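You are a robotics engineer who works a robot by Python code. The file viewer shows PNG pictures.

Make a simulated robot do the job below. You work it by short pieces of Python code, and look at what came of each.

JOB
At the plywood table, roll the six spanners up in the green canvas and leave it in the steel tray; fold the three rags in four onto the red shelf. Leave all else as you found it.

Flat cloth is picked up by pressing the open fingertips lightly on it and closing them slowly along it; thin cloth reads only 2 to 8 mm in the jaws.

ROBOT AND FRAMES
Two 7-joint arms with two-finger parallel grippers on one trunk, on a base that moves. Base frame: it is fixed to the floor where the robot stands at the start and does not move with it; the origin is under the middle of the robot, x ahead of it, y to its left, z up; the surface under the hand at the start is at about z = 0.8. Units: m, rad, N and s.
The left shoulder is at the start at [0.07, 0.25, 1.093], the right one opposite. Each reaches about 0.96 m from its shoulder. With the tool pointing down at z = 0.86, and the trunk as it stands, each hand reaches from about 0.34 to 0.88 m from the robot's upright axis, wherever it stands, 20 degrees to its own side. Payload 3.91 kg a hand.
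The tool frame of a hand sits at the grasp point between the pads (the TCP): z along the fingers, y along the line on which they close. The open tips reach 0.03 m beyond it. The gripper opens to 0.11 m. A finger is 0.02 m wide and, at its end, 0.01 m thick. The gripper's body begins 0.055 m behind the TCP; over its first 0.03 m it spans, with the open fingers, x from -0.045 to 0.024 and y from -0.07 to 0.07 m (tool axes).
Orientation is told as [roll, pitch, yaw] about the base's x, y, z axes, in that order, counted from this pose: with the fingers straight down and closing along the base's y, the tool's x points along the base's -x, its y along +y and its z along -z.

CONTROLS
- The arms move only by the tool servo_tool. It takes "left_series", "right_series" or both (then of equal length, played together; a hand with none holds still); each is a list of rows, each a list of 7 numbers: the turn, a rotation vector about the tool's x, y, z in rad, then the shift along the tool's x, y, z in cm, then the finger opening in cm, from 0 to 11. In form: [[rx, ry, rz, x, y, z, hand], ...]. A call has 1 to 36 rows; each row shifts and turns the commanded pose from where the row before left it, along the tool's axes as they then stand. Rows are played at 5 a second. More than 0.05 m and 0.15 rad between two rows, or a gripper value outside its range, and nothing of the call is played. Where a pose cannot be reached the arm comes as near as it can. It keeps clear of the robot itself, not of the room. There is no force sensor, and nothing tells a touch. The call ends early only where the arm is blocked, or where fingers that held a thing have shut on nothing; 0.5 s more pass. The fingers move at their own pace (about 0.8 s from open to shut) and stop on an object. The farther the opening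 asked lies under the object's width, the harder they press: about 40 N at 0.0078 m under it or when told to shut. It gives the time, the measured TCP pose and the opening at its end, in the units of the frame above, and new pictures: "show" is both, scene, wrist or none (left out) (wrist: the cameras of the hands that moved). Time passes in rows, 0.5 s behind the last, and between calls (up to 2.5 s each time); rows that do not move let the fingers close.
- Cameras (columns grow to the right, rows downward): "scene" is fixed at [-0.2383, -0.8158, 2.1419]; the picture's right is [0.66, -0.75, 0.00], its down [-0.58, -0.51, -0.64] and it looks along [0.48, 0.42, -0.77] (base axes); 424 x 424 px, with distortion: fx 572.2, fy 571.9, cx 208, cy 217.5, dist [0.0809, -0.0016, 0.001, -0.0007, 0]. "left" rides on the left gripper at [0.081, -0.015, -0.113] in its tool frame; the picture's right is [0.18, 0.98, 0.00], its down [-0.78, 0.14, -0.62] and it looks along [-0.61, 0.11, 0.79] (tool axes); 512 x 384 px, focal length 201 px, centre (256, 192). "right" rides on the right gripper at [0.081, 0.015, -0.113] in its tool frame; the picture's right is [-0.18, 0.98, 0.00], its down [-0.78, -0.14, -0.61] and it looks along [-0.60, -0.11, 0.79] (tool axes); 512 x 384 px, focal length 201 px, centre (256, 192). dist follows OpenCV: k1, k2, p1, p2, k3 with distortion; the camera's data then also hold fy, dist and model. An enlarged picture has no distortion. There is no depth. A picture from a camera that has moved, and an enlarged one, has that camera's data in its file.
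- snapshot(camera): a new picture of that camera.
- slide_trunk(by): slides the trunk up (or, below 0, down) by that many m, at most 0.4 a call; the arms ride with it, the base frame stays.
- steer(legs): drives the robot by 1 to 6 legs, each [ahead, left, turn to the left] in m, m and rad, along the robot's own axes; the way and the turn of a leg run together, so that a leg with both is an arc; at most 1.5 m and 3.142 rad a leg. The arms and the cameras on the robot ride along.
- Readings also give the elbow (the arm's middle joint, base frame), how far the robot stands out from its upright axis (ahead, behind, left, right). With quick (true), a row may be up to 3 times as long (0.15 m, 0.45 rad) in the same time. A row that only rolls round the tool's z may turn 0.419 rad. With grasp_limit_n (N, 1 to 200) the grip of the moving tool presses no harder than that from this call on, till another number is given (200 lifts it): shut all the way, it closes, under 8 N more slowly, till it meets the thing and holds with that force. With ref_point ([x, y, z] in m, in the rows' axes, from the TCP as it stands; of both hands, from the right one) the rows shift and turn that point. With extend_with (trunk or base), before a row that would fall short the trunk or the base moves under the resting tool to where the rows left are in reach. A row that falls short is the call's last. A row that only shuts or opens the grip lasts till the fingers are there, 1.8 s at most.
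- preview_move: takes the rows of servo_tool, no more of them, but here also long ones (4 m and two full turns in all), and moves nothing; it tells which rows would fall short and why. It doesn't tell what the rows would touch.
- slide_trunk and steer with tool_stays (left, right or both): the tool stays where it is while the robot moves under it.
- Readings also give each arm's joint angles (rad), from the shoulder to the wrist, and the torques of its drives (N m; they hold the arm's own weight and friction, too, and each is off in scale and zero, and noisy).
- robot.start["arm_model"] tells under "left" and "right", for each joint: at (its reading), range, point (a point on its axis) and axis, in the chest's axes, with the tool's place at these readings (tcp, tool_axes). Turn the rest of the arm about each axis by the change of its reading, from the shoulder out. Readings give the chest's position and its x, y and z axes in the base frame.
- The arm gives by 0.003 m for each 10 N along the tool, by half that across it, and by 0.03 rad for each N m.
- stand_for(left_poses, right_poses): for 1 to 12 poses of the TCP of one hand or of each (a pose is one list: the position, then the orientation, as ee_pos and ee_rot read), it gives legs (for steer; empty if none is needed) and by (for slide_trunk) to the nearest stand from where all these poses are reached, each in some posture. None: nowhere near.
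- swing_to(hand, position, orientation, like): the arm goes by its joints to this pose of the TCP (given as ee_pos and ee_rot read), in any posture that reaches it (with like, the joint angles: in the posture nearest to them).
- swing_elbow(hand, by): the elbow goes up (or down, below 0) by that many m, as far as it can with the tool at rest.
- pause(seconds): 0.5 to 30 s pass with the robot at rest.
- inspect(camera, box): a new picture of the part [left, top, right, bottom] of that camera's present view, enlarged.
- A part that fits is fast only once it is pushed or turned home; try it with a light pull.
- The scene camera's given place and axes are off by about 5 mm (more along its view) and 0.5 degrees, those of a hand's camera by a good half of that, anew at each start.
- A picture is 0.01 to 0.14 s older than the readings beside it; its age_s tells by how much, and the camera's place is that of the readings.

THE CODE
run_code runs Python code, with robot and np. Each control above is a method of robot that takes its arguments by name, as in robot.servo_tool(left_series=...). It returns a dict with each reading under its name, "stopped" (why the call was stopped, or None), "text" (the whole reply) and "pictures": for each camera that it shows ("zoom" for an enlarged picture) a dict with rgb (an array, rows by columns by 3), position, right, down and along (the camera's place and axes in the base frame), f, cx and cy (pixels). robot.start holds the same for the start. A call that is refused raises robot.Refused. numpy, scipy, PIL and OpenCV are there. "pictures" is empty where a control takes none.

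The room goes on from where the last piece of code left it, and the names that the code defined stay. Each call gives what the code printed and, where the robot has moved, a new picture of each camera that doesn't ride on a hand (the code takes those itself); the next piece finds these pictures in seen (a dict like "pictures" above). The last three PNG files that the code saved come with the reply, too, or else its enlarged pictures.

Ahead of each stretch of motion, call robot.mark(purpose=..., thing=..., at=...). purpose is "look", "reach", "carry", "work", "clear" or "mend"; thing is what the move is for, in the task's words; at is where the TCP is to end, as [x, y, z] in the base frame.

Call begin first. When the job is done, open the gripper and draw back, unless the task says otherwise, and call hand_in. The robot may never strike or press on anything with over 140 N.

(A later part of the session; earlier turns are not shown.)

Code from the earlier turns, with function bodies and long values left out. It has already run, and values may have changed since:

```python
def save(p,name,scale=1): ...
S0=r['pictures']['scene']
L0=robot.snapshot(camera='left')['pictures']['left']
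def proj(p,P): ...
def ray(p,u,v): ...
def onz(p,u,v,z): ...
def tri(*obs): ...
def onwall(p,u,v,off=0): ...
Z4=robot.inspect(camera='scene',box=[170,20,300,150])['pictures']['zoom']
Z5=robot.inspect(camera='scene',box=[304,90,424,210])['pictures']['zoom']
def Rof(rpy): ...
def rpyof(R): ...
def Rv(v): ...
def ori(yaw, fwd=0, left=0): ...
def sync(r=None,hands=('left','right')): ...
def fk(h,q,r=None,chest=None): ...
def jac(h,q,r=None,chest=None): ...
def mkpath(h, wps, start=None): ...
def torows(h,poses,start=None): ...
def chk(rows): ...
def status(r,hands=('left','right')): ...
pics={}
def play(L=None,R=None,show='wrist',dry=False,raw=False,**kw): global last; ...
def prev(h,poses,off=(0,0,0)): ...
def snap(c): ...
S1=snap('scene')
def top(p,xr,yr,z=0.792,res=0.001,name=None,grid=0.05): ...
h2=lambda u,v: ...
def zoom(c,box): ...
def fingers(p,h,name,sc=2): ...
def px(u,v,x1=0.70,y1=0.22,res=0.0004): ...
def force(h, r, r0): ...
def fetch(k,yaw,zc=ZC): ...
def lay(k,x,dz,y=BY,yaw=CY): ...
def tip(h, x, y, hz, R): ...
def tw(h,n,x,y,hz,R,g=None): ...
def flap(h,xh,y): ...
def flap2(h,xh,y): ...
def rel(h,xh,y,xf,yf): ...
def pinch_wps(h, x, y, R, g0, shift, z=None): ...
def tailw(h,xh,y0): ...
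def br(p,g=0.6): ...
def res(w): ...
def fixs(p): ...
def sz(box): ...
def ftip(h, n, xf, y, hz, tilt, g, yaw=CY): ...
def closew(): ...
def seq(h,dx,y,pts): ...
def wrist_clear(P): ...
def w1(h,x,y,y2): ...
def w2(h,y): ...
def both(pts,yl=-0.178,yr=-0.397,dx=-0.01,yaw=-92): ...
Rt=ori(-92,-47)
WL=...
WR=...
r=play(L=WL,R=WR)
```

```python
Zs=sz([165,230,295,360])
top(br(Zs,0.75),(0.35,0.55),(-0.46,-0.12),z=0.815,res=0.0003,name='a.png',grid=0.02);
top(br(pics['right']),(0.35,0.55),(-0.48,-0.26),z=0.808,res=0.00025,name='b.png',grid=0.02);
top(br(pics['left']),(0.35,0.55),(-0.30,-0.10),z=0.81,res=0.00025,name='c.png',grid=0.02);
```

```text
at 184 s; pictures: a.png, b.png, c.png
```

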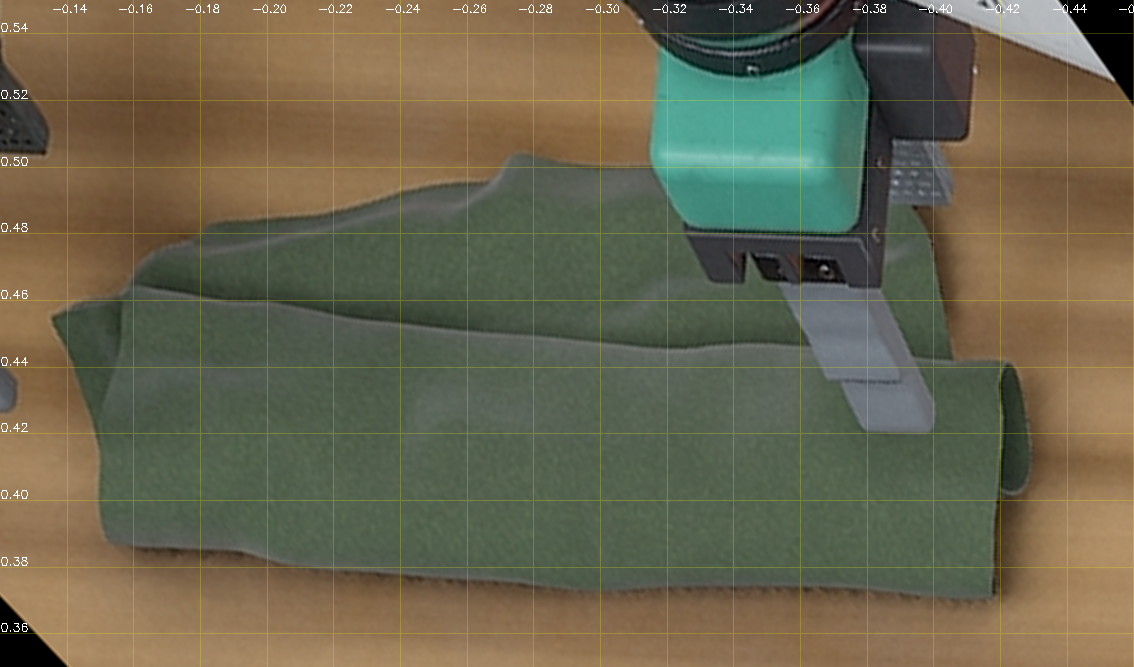

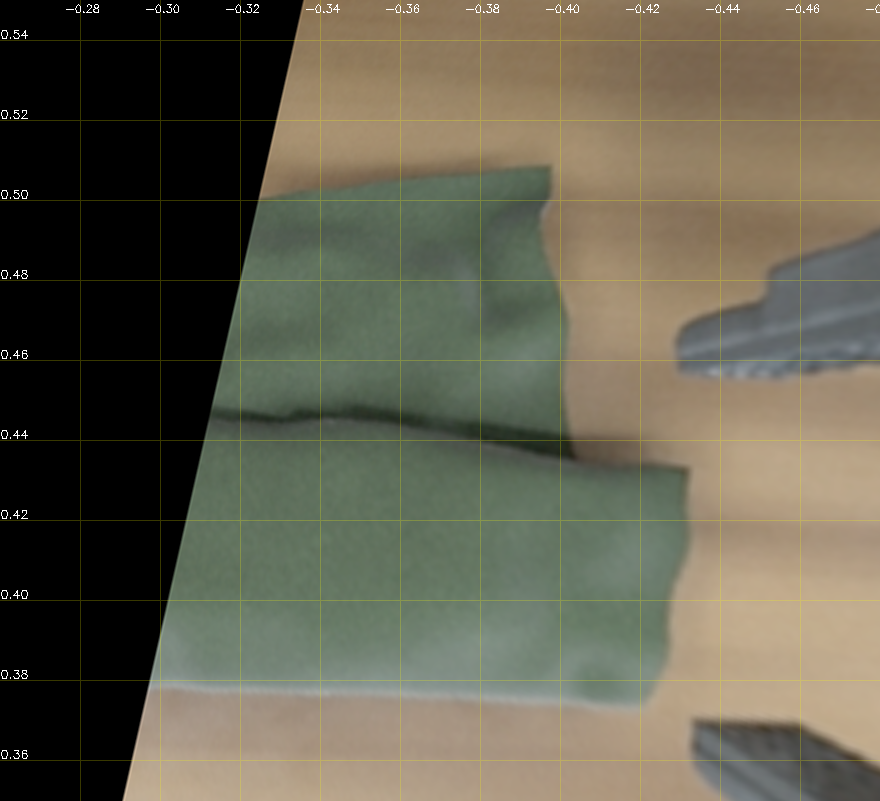

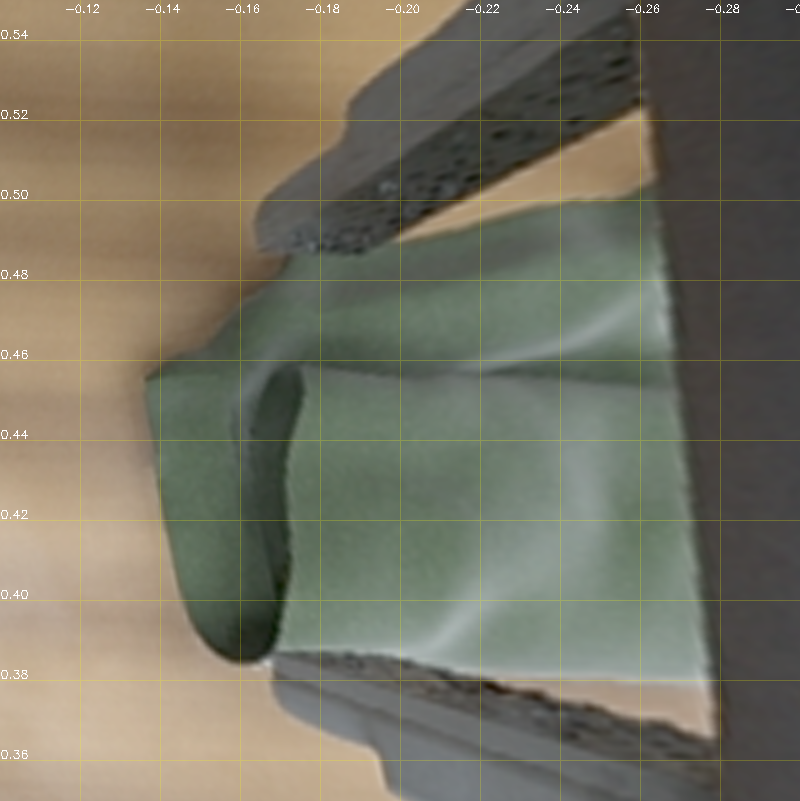

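```python
save(br(zoom('left',[205,120,295,188]),0.45),'a.png',2)
save(br(sz([235,305,272,342]),0.55),'b.png',2)
```

```text
at 184 s; pictures: a.png, b.png
```

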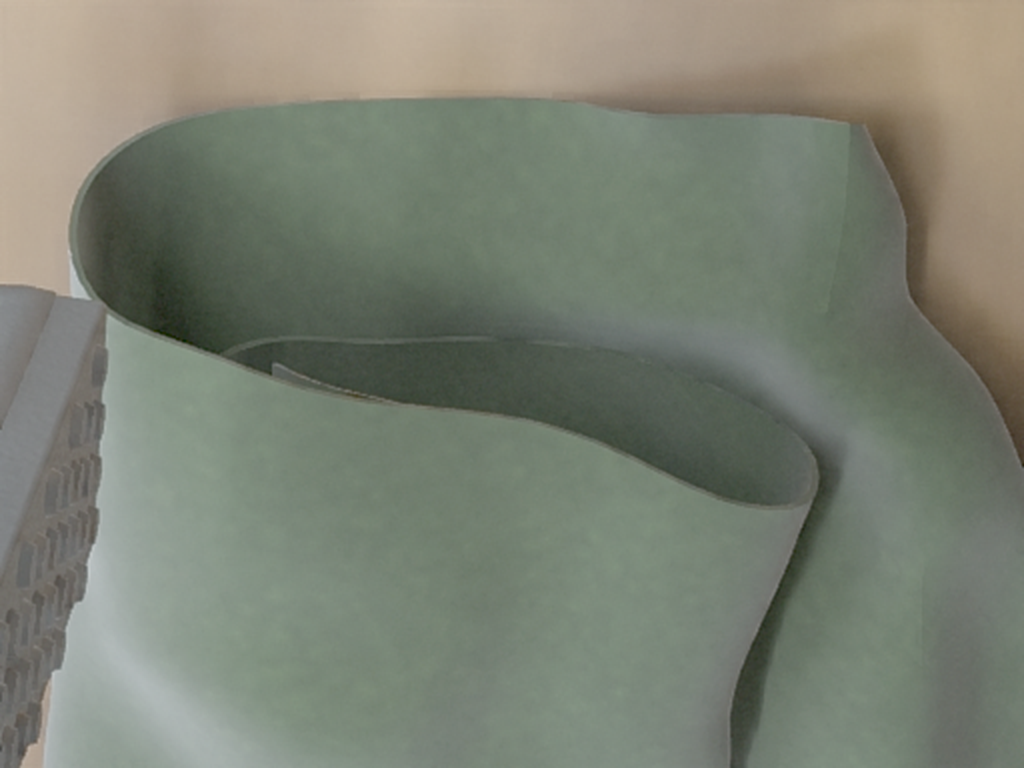

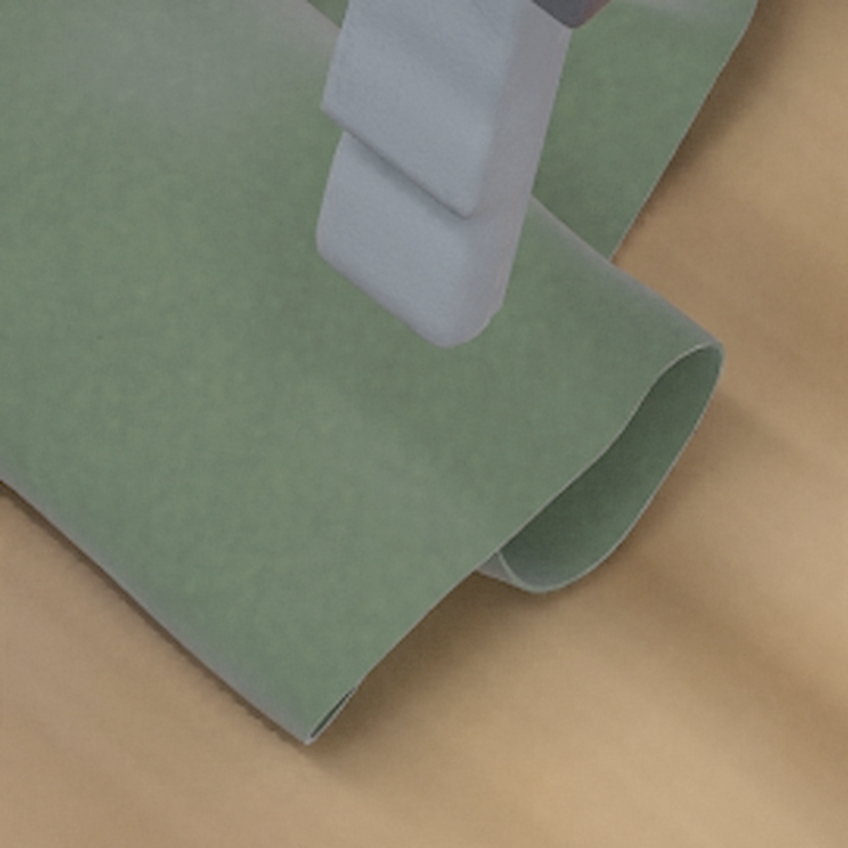

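```python
RP=ori(-92,8)
WL=[tw('left',4,0.398,-0.19,0.045,ori(-92,4),0.034),tw('left',3,0.390,-0.196,0.010,RP,0.03)]
WR=[tw('right',4,0.39,-0.38,0.045,ori(-92,4),0.034),tw('right',3,0.383,-0.374,0.010,RP,0.03)]
robot.mark(purpose='reach',thing='rear side of the roll of green canvas',at=list(WL[-1][1]))
r=play(L=WL,R=WR)
save(br(zoom('left',[170,80,370,230]),0.55),'a.png',2);save(br(zoom('right',[170,80,370,230]),0.55),'b.png',2)
```

```text
left pos [0.3848, -0.1962, 0.8453] err mm [-1.  -0.2  2.4] rot err [-0.002  0.001  0.003] gap 0.0315 elbow [0.3379, 0.1611, 1.1361] q [1.696, 0.379, -1.869, 1.976, 1.433, -1.297, 0.017]
right pos [0.3778, -0.3746, 0.8417] err mm [-1.  -0.6  2.3] rot err [ 0.002 -0.006 -0.001] gap 0.0315 elbow [0.2731, -0.7019, 1.1869] q [1.894, 0.661, -2.135, 2.149, -1.709, 1.114, -0.058]
at 186 s; pictures: scene, a.png, b.png
```

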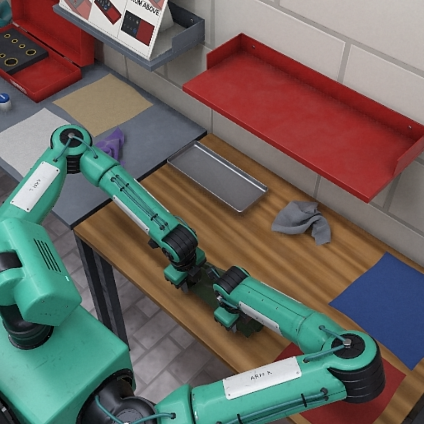

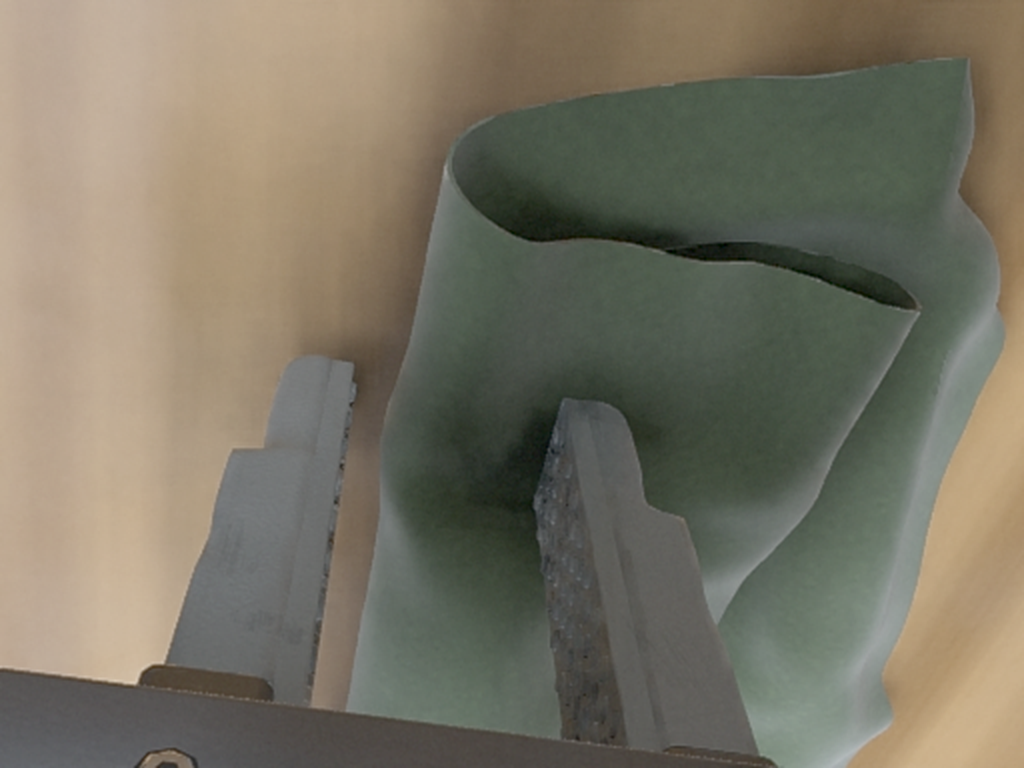

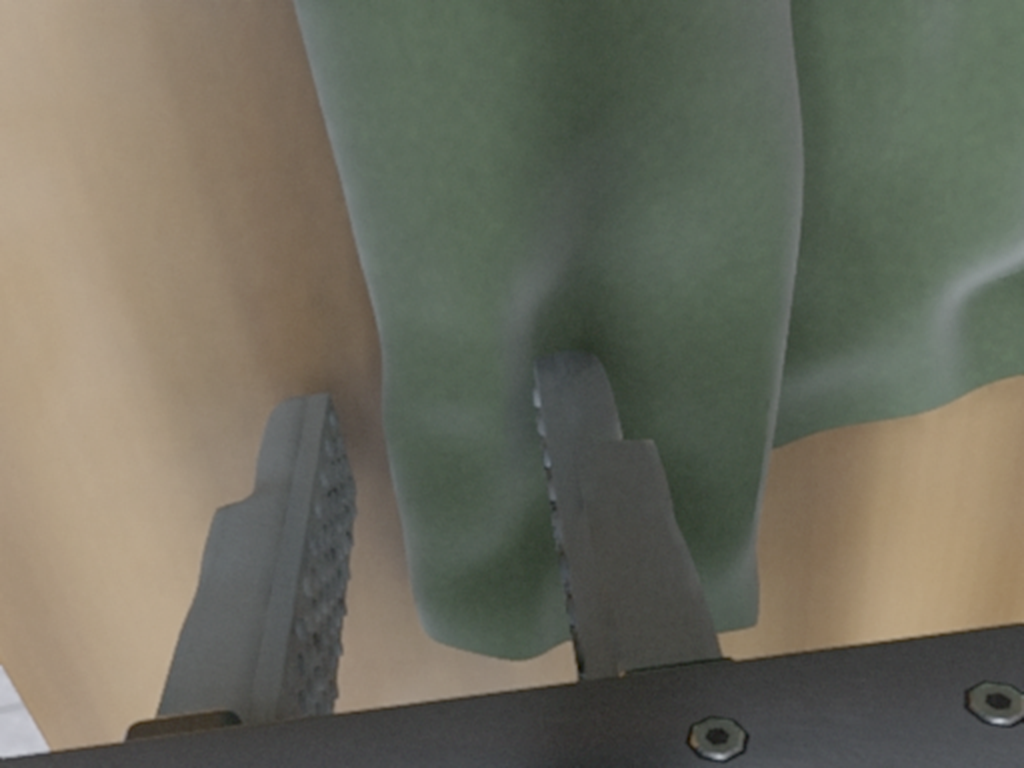

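```python
WL=[tw('left',3,0.383,-0.196,0.009,RP,0.02),tw('left',3,0.385,-0.196,0.005,RP,0.008),tw('left',2,0.387,-0.196,0.004,RP,0.0),(1,None,None,None)]
WR=[tw('right',3,0.376,-0.374,0.009,RP,0.02),tw('right',3,0.378,-0.374,0.005,RP,0.008),tw('right',2,0.380,-0.374,0.004,RP,0.0),(1,None,None,None)]
robot.mark(purpose='work',thing='roll the green canvas up',at=list(WL[-2][1]))
r=play(L=WL,R=WR)
save(br(zoom('left',[170,80,370,230]),0.55),'a.png',2);save(br(zoom('right',[170,80,370,230]),0.55),'b.png',2)
```

```text
left pos [0.3818, -0.1965, 0.8384] err mm [-1.  -0.5  1.5] rot err [ 0.    -0.    -0.002] gap 0.0017 elbow [0.3392, 0.16, 1.1311] q [1.688, 0.377, -1.874, 1.981, 1.421, -1.295, 0.023]
right pos [0.3763, -0.3746, 0.841] err mm [ 0.5 -0.6  7.6] rot err [ 0.002 -0.009 -0.001] gap 0.0067 elbow [0.2732, -0.7011, 1.189] q [1.906, 0.658, -2.147, 2.154, -1.709, 1.105, -0.049]
at 194 s; pictures: scene, a.png, b.png
```

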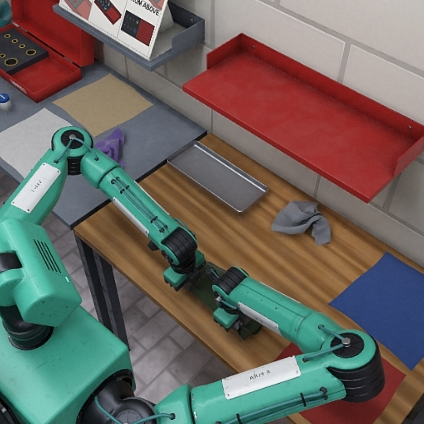

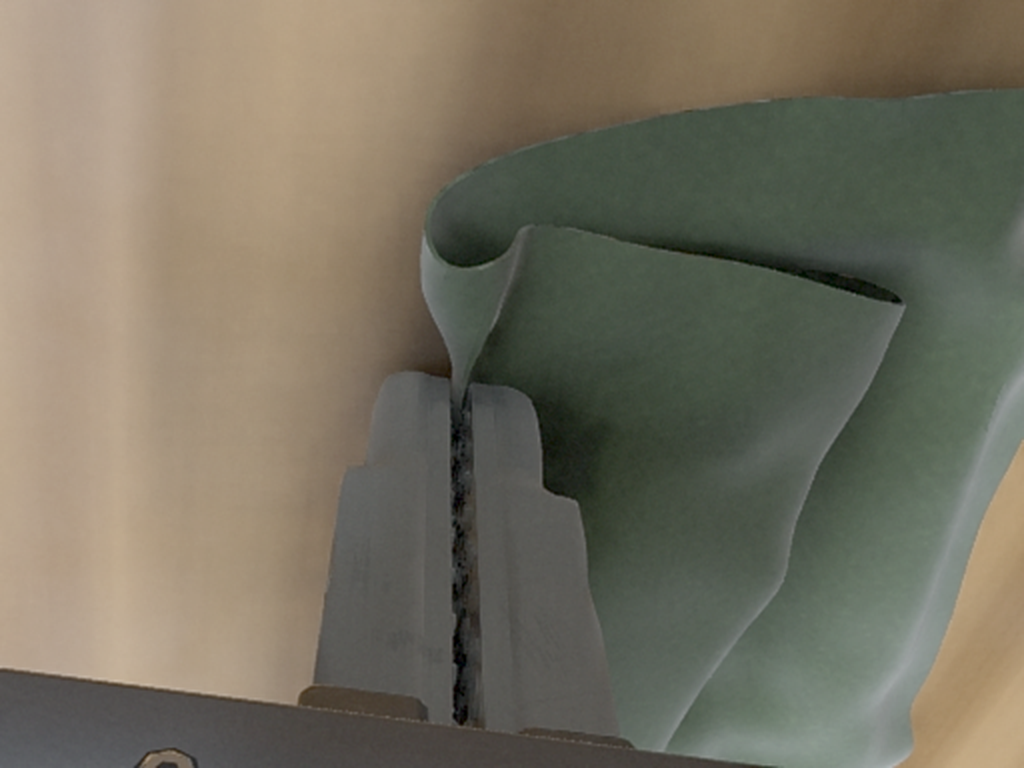

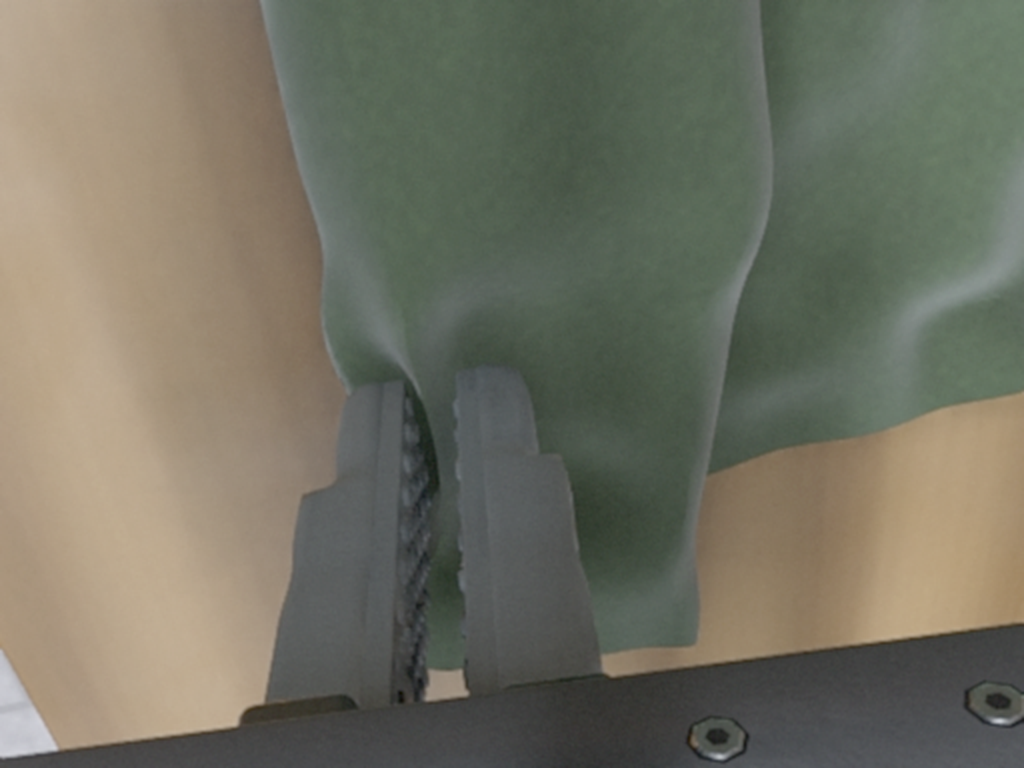

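```python
WL=[tw('left',4,0.388,-0.196,0.03,ori(-92,4),0.0)]
WR=[tw('right',4,0.381,-0.374,0.032,ori(-92,4),0.0)]
r=play(L=WL,R=WR)
save(br(zoom('left',[170,80,370,230]),0.55),'a.png',2);save(br(zoom('right',[170,80,370,230]),0.55),'b.png',2)
```

```text
left pos [0.3858, -0.1964, 0.8631] err mm [-0.1 -0.4 -0. ] rot err [ 0.002 -0.    -0.001] gap 0.0017 elbow [0.3369, 0.162, 1.1441] q [1.716, 0.384, -1.838, 1.946, 1.545, -1.325, -0.051]
right pos [0.379, -0.3751, 0.862] err mm [ 0.1 -1.1  0.4] rot err [-0.001 -0.001  0.002] gap 0.0017 elbow [0.269, -0.7029, 1.1978] q [1.929, 0.665, -2.108, 2.117, -1.564, 1.15, -0.147]
at 198 s; pictures: scene, a.png, b.png
```

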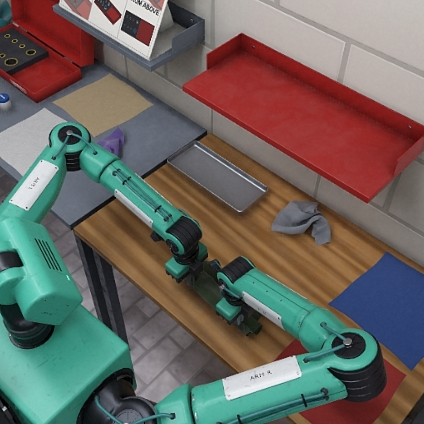

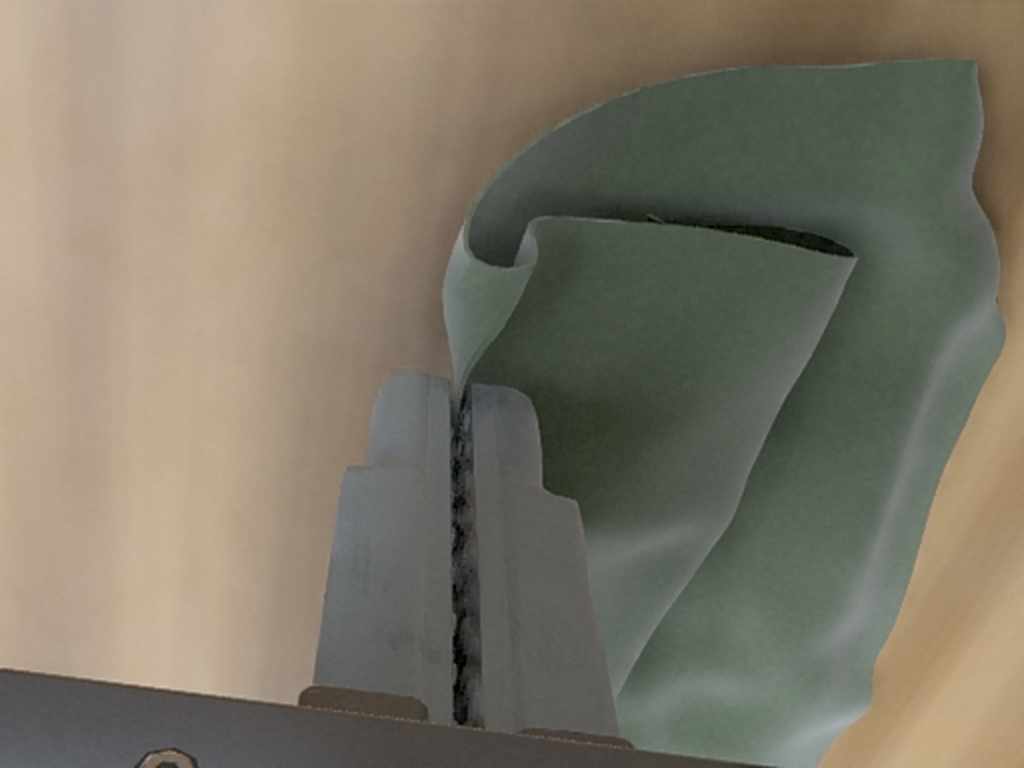

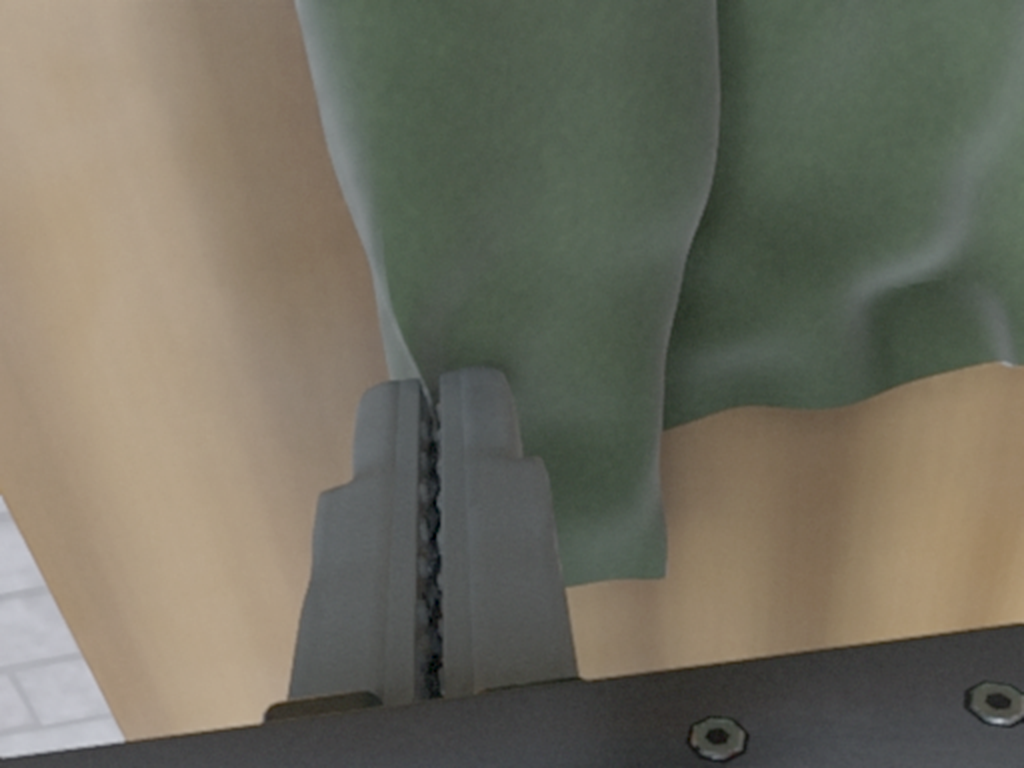

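```python
WL=[tw('left',3,0.402,-0.196,0.057,ori(-92,-6)),tw('left',4,0.437,-0.197,0.068,ori(-92,-20)),tw('left',4,0.475,-0.198,0.058,ori(-92,-33))]
WR=[tw('right',3,0.396,-0.374,0.058,ori(-92,-6)),tw('right',4,0.432,-0.375,0.068,ori(-92,-20)),tw('right',4,0.472,-0.376,0.058,ori(-92,-33))]
r=play(L=WL,R=WR)
save(br(zoom('left',[150,60,390,240]),0.55),'a.png',2);save(br(pics['right']),'b.png',2)
save(br(sz([165,225,295,355]),0.75),'c.png',2.4)
```

```text
left pos [0.4912, -0.1983, 0.8855] err mm [-0.1 -0.3 -0.9] rot err [ 0.002 -0.002  0.   ] gap 0.0017 elbow [0.358, 0.0879, 1.095] q [1.585, 0.195, -1.723, 1.145, 2.108, -1.777, -0.642]
right pos [0.488, -0.3767, 0.8827] err mm [-0.3 -0.7 -0.2] rot err [ 0.001 -0.004  0.   ] gap 0.0017 elbow [0.327, -0.621, 1.151] q [1.751, 0.433, -2.004, 1.321, -0.911, 1.674, -0.763]
at 201 s; pictures: scene, a.png, b.png, c.png
```

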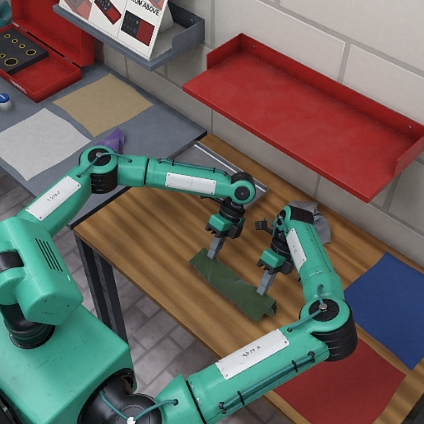

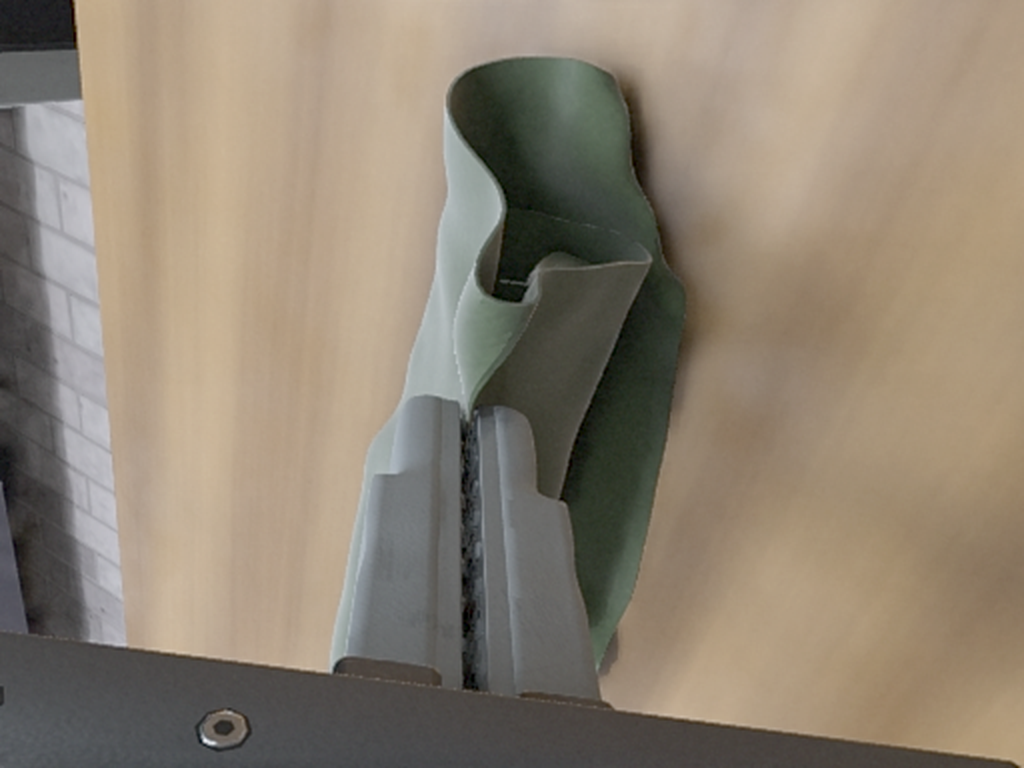

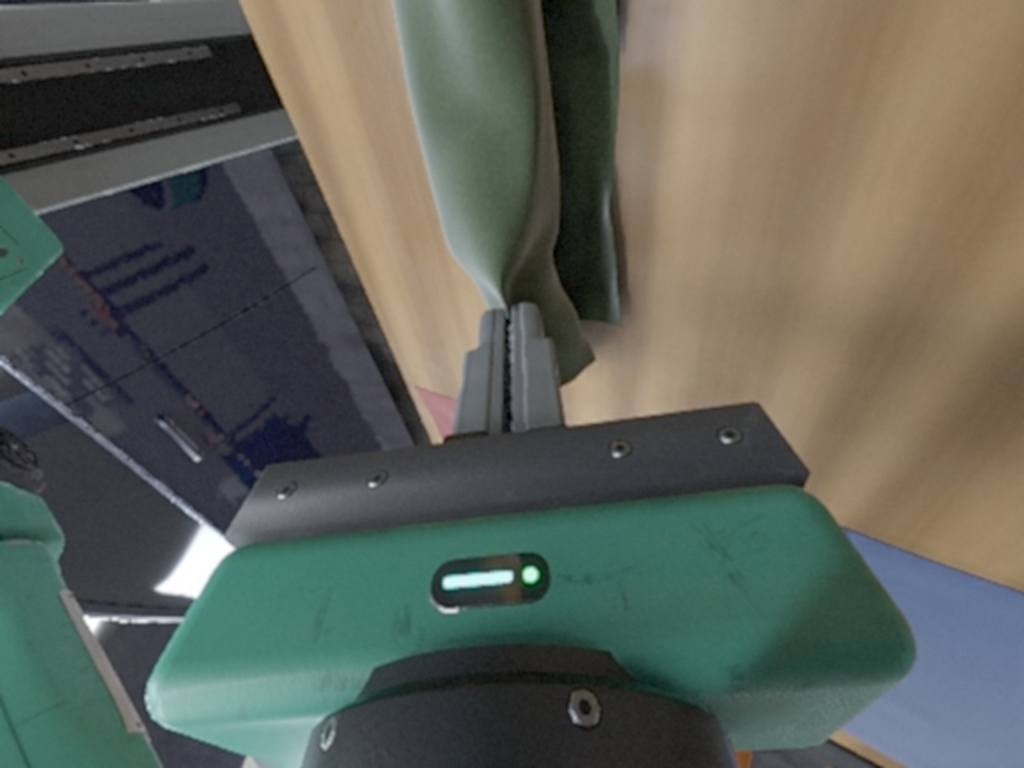

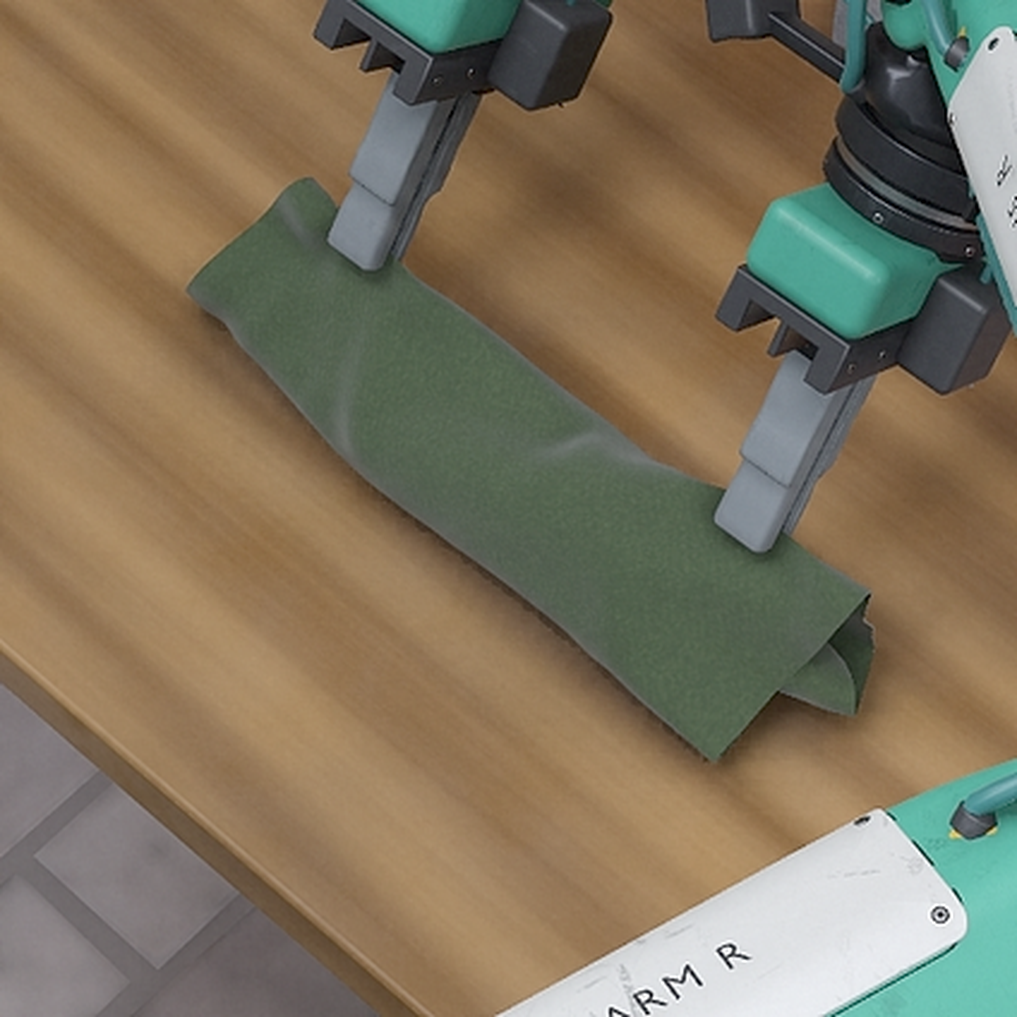

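```python
WL=[tw('left',3,0.502,-0.199,0.04,ori(-92,-41)),tw('left',3,0.515,-0.199,0.022,ori(-92,-44)),tw('left',2,0.517,-0.199,0.021,ori(-92,-44),0.02),tw('left',3,0.54,-0.195,0.04,ori(-92,-34),0.035),tw('left',5,0.495,-0.155,0.062,ori(-92,0),0.09)]
WR=[tw('right',3,0.502,-0.377,0.04,ori(-92,-41)),tw('right',3,0.515,-0.377,0.022,ori(-92,-44)),tw('right',2,0.517,-0.377,0.021,ori(-92,-44),0.02),tw('right',3,0.54,-0.38,0.04,ori(-92,-34),0.035),tw('right',5,0.49,-0.40,0.062,ori(-92,0),0.09)]
r=play(L=WL,R=WR,dry=True)
assert 'every row' in r['text']
r=play(L=WL,R=WR)
top(br(pics['right']),(0.39,0.59),(-0.48,-0.26),z=0.812,res=0.00025,name='b.png',grid=0.02);
top(br(pics['left']),(0.39,0.59),(-0.30,-0.10),z=0.814,res=0.00025,name='a.png',grid=0.02);
save(br(sz([175,220,305,350]),0.75),'c.png',2.4)
```

```text
16 {'left_series': (np.float64(0.119), np.float64(2.51)), 'right_series': (np.float64(0.119), np.float64(2.44))}
every row is in reach
left pos [0.4945, -0.1554, 0.8948] err mm [-0.5 -0.4 -0.4] rot err [-0.    -0.003 -0.003] gap 0.0903 elbow [0.331, 0.1721, 1.1601] q [1.763, 0.408, -1.848, 1.621, 1.733, -1.361, -0.438]
right pos [0.4896, -0.4014, 0.8922] err mm [-0.4 -1.4  0.5] rot err [ 0.003 -0.005 -0.003] gap 0.0901 elbow [0.2789, -0.6869, 1.2021] q [1.927, 0.618, -2.086, 1.738, -1.328, 1.229, -0.527]
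at 204 s; pictures: scene, b.png, a.png, c.png
```

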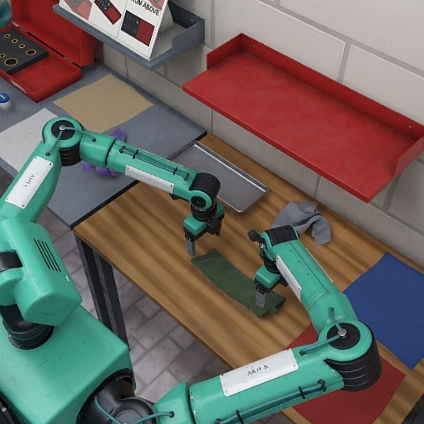

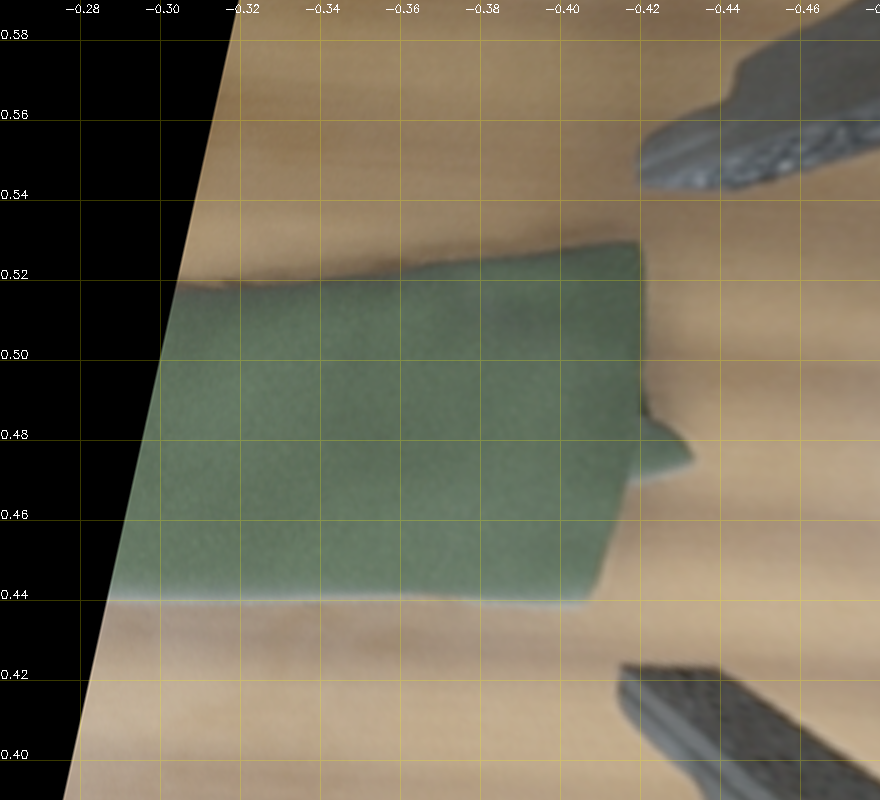

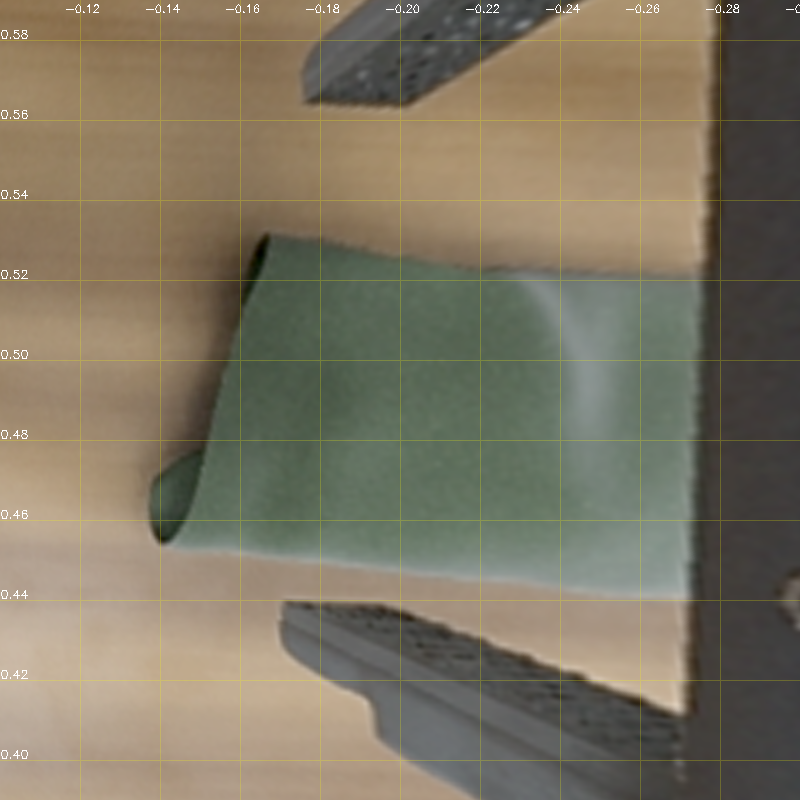

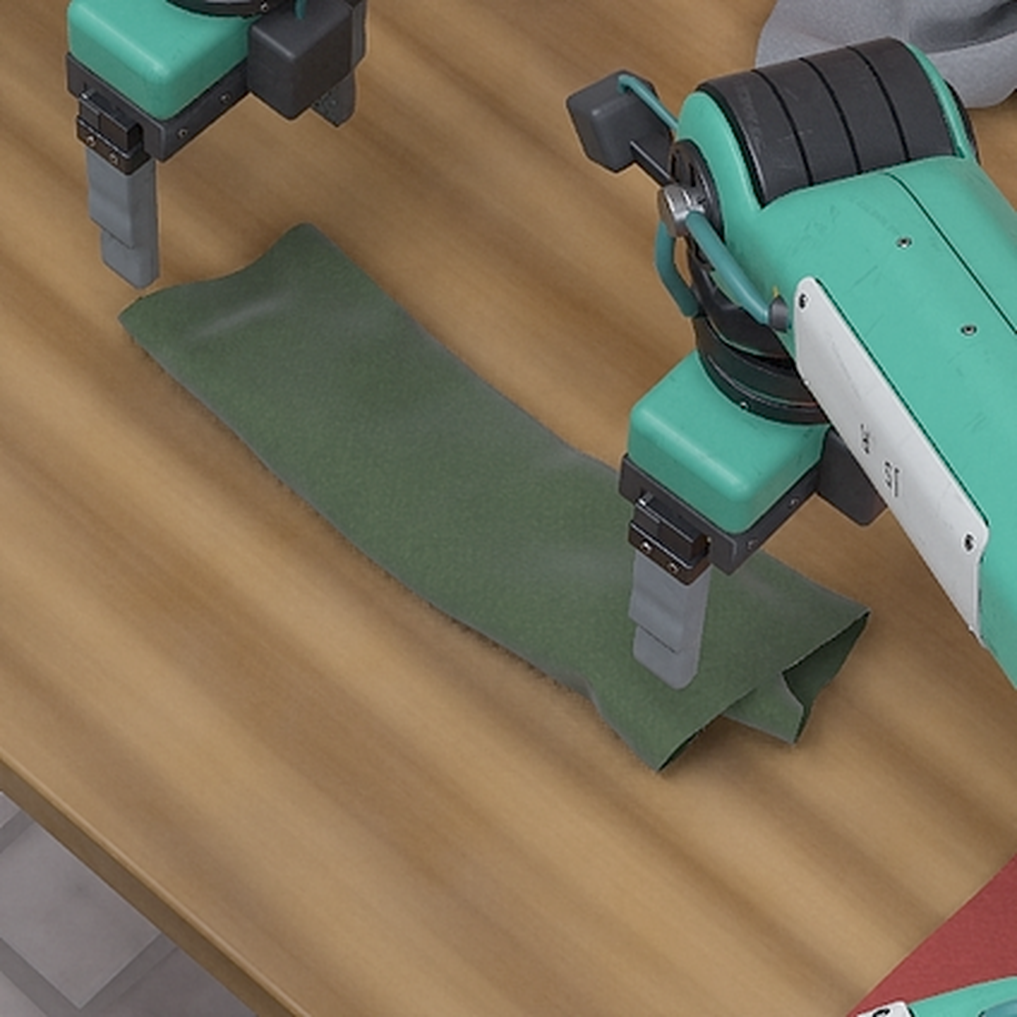

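```python
S0f=fixs(S0);S1f=fixs(S1)
Zt=sz([160,130,280,220]);save(br(Zt,0.8),'a.png',2.4)
top(br(fixs(S1),0.8),(0.62,0.92),(-0.2,0.24),z=0.828,res=0.0004,name='b.png',grid=0.02);
top(br(L0,0.8),(0.62,0.92),(-0.2,0.24),z=0.828,res=0.0004,name='c.png',grid=0.02);
```

```text
at 204 s; pictures: a.png, b.png, c.png
```

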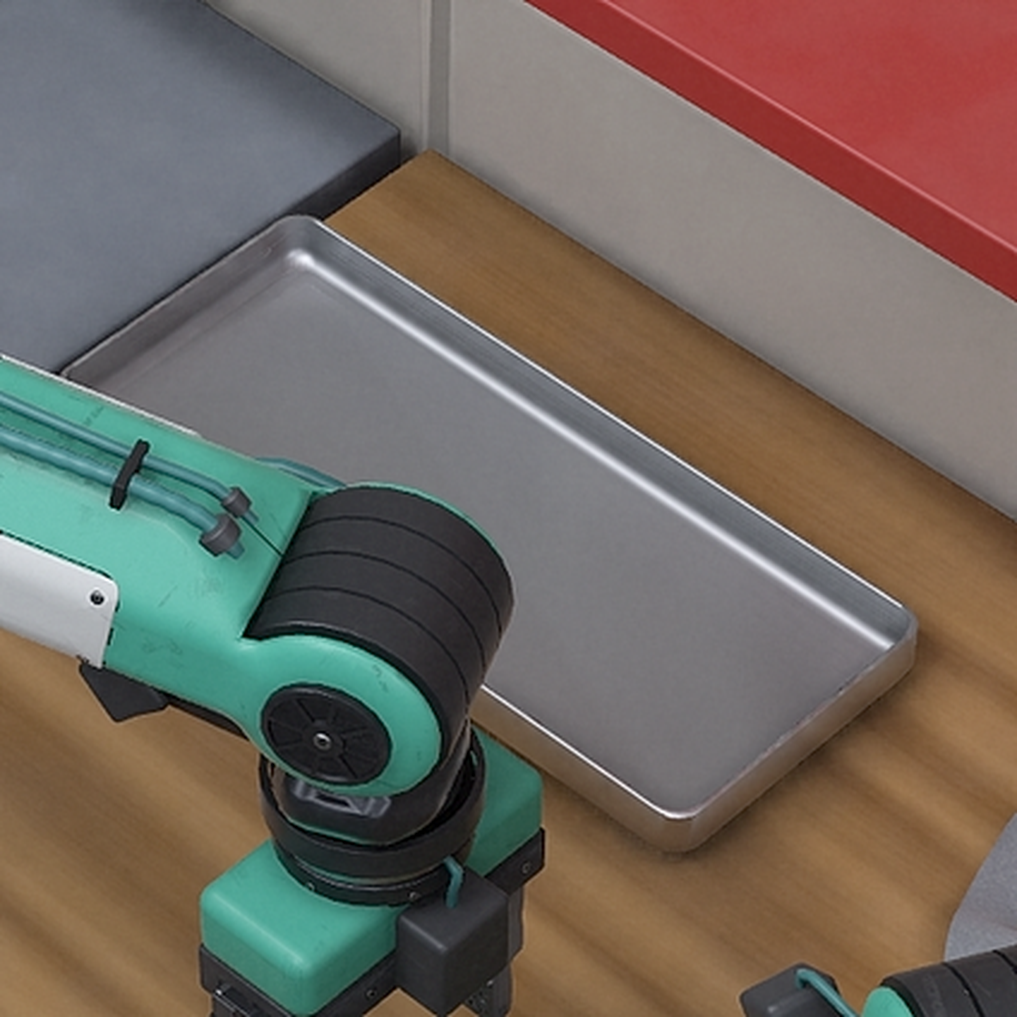

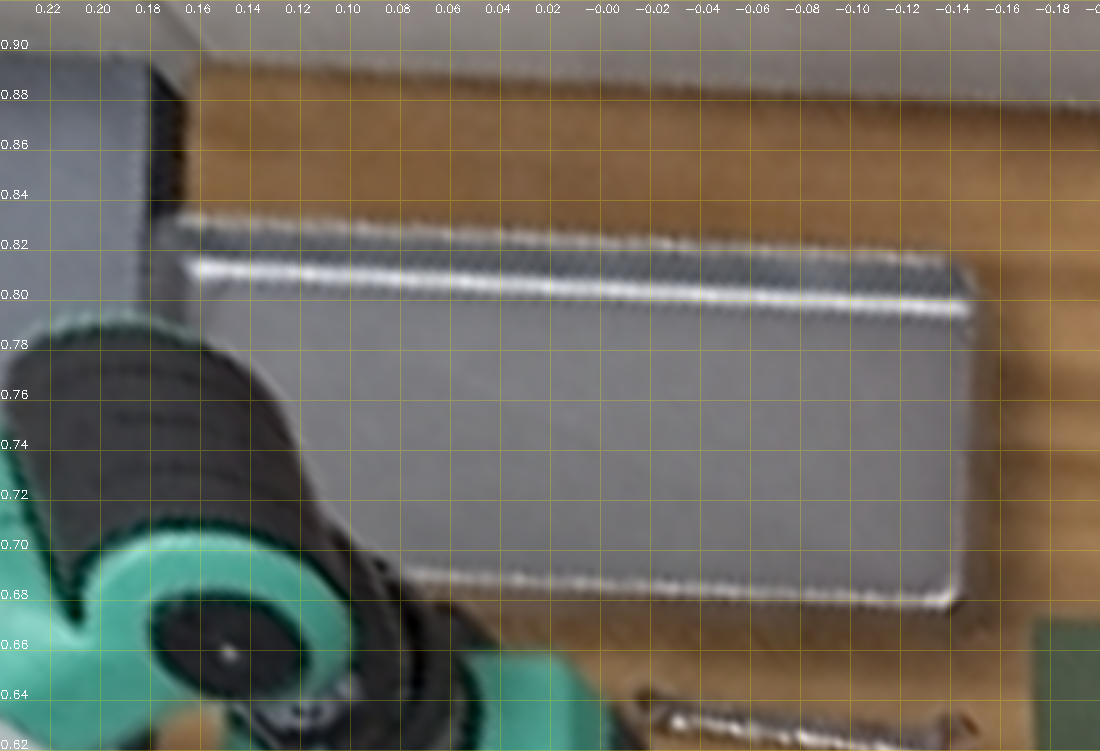

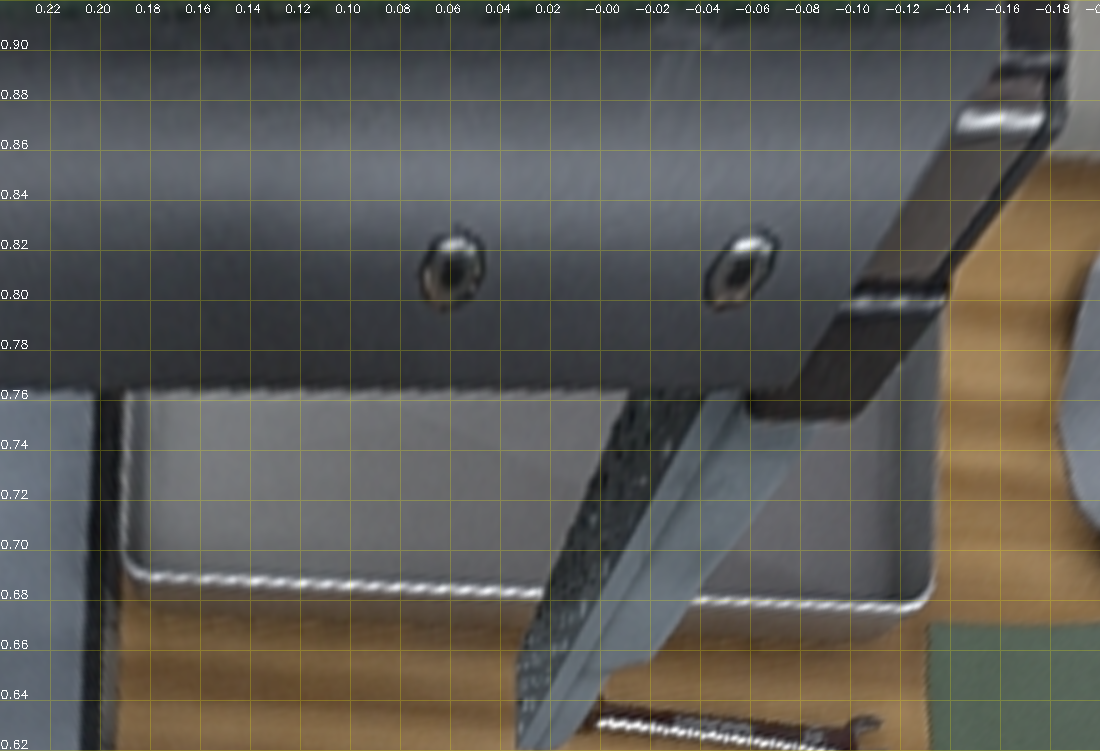

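```python
def onwall(p,u,v,c=0.921):
    n=np.array([1,-0.036,0]);d=ray(p,u,v);t=(c-n@p['position'])/(n@d);return p['position']+t*d
Z4f=fixs(Z4);Z5f=fixs(Z5)
for c in (0.91,0.921,0.93):
    bt=onwall(Z4f,466/2,86/2,c);bf=onwall(Z4f,466/2,195/2,c-0.004);z=bf[2]
    fl=onz(Z4f,82/2,424/2,z);fr=onz(Z5f,463/2,765/2,z)
    # underside: same x,y as the front corners
    d=ray(Z4f,82/2,457/2);t=(fl[0]-Z4f['position'][0])/d[0]
    print(c,'back top',bt.round(3),'floor',bf.round(3),'front L',fl.round(3),'front R',fr.round(3),'under',(Z4f['position']+t*d).round(3))
```

```text
0.91 back top [0.912 0.063 1.241] floor [0.908 0.057 1.191] front L [0.676 0.074 1.191] front R [ 0.645 -0.519  1.191] under [0.676 0.075 1.174]
0.921 back top [0.924 0.072 1.232] floor [0.919 0.066 1.182] front L [0.685 0.083 1.182] front R [ 0.653 -0.516  1.182] under [0.685 0.084 1.165]
0.93 back top [0.933 0.079 1.225] floor [0.929 0.073 1.174] front L [0.692 0.09  1.174] front R [ 0.661 -0.513  1.174] under [0.692 0.091 1.157]
at 204 s; pictures: none, as the robot has not moved
```

```python
RC=ori(-90)
WL=[tw('left',3,0.489,-0.168,0.032,RC,0.096),tw('left',3,0.489,-0.171,0.0012,RC,0.096),tw('left',7,0.478,-0.171,0.0012,RC,0.014),tw('left',2,0.477,-0.171,0.0012,RC,0.0),(1,None,None,None)]
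WR=[tw('right',3,0.484,-0.397,0.032,RC,0.10),tw('right',3,0.484,-0.396,0.0015,RC,0.10),tw('right',7,0.474,-0.396,0.0015,RC,0.014),tw('right',2,0.473,-0.396,0.0015,RC,0.0),(1,None,None,None)]
robot.mark(purpose='reach',thing='ends of the roll of green canvas',at=list(WL[-2][1]))
r=play(L=WL,R=WR)
save(br(zoom('left',[190,100,350,220]),0.5),'a.png',2);save(br(pics['right']),'b.png',2)
save(br(sz([175,220,305,350]),0.75),'c.png',2.4)
```

```text
left pos [0.4772, -0.1715, 0.8345] err mm [ 0.2 -0.5  0.1] rot err [ 0.     0.004 -0.003] gap 0.0212 elbow [0.3391, 0.1579, 1.1339] q [1.695, 0.372, -1.908, 1.644, 1.669, -1.271, -0.335]
right pos [0.4735, -0.3969, 0.8318] err mm [ 0.5 -0.9  0.6] rot err [ 0.002 -0.    -0.003] gap 0.0082 elbow [0.289, -0.6828, 1.1771] q [1.85, 0.604, -2.135, 1.775, -1.414, 1.134, -0.497]
at 218 s; pictures: scene, a.png, b.png, c.png
```

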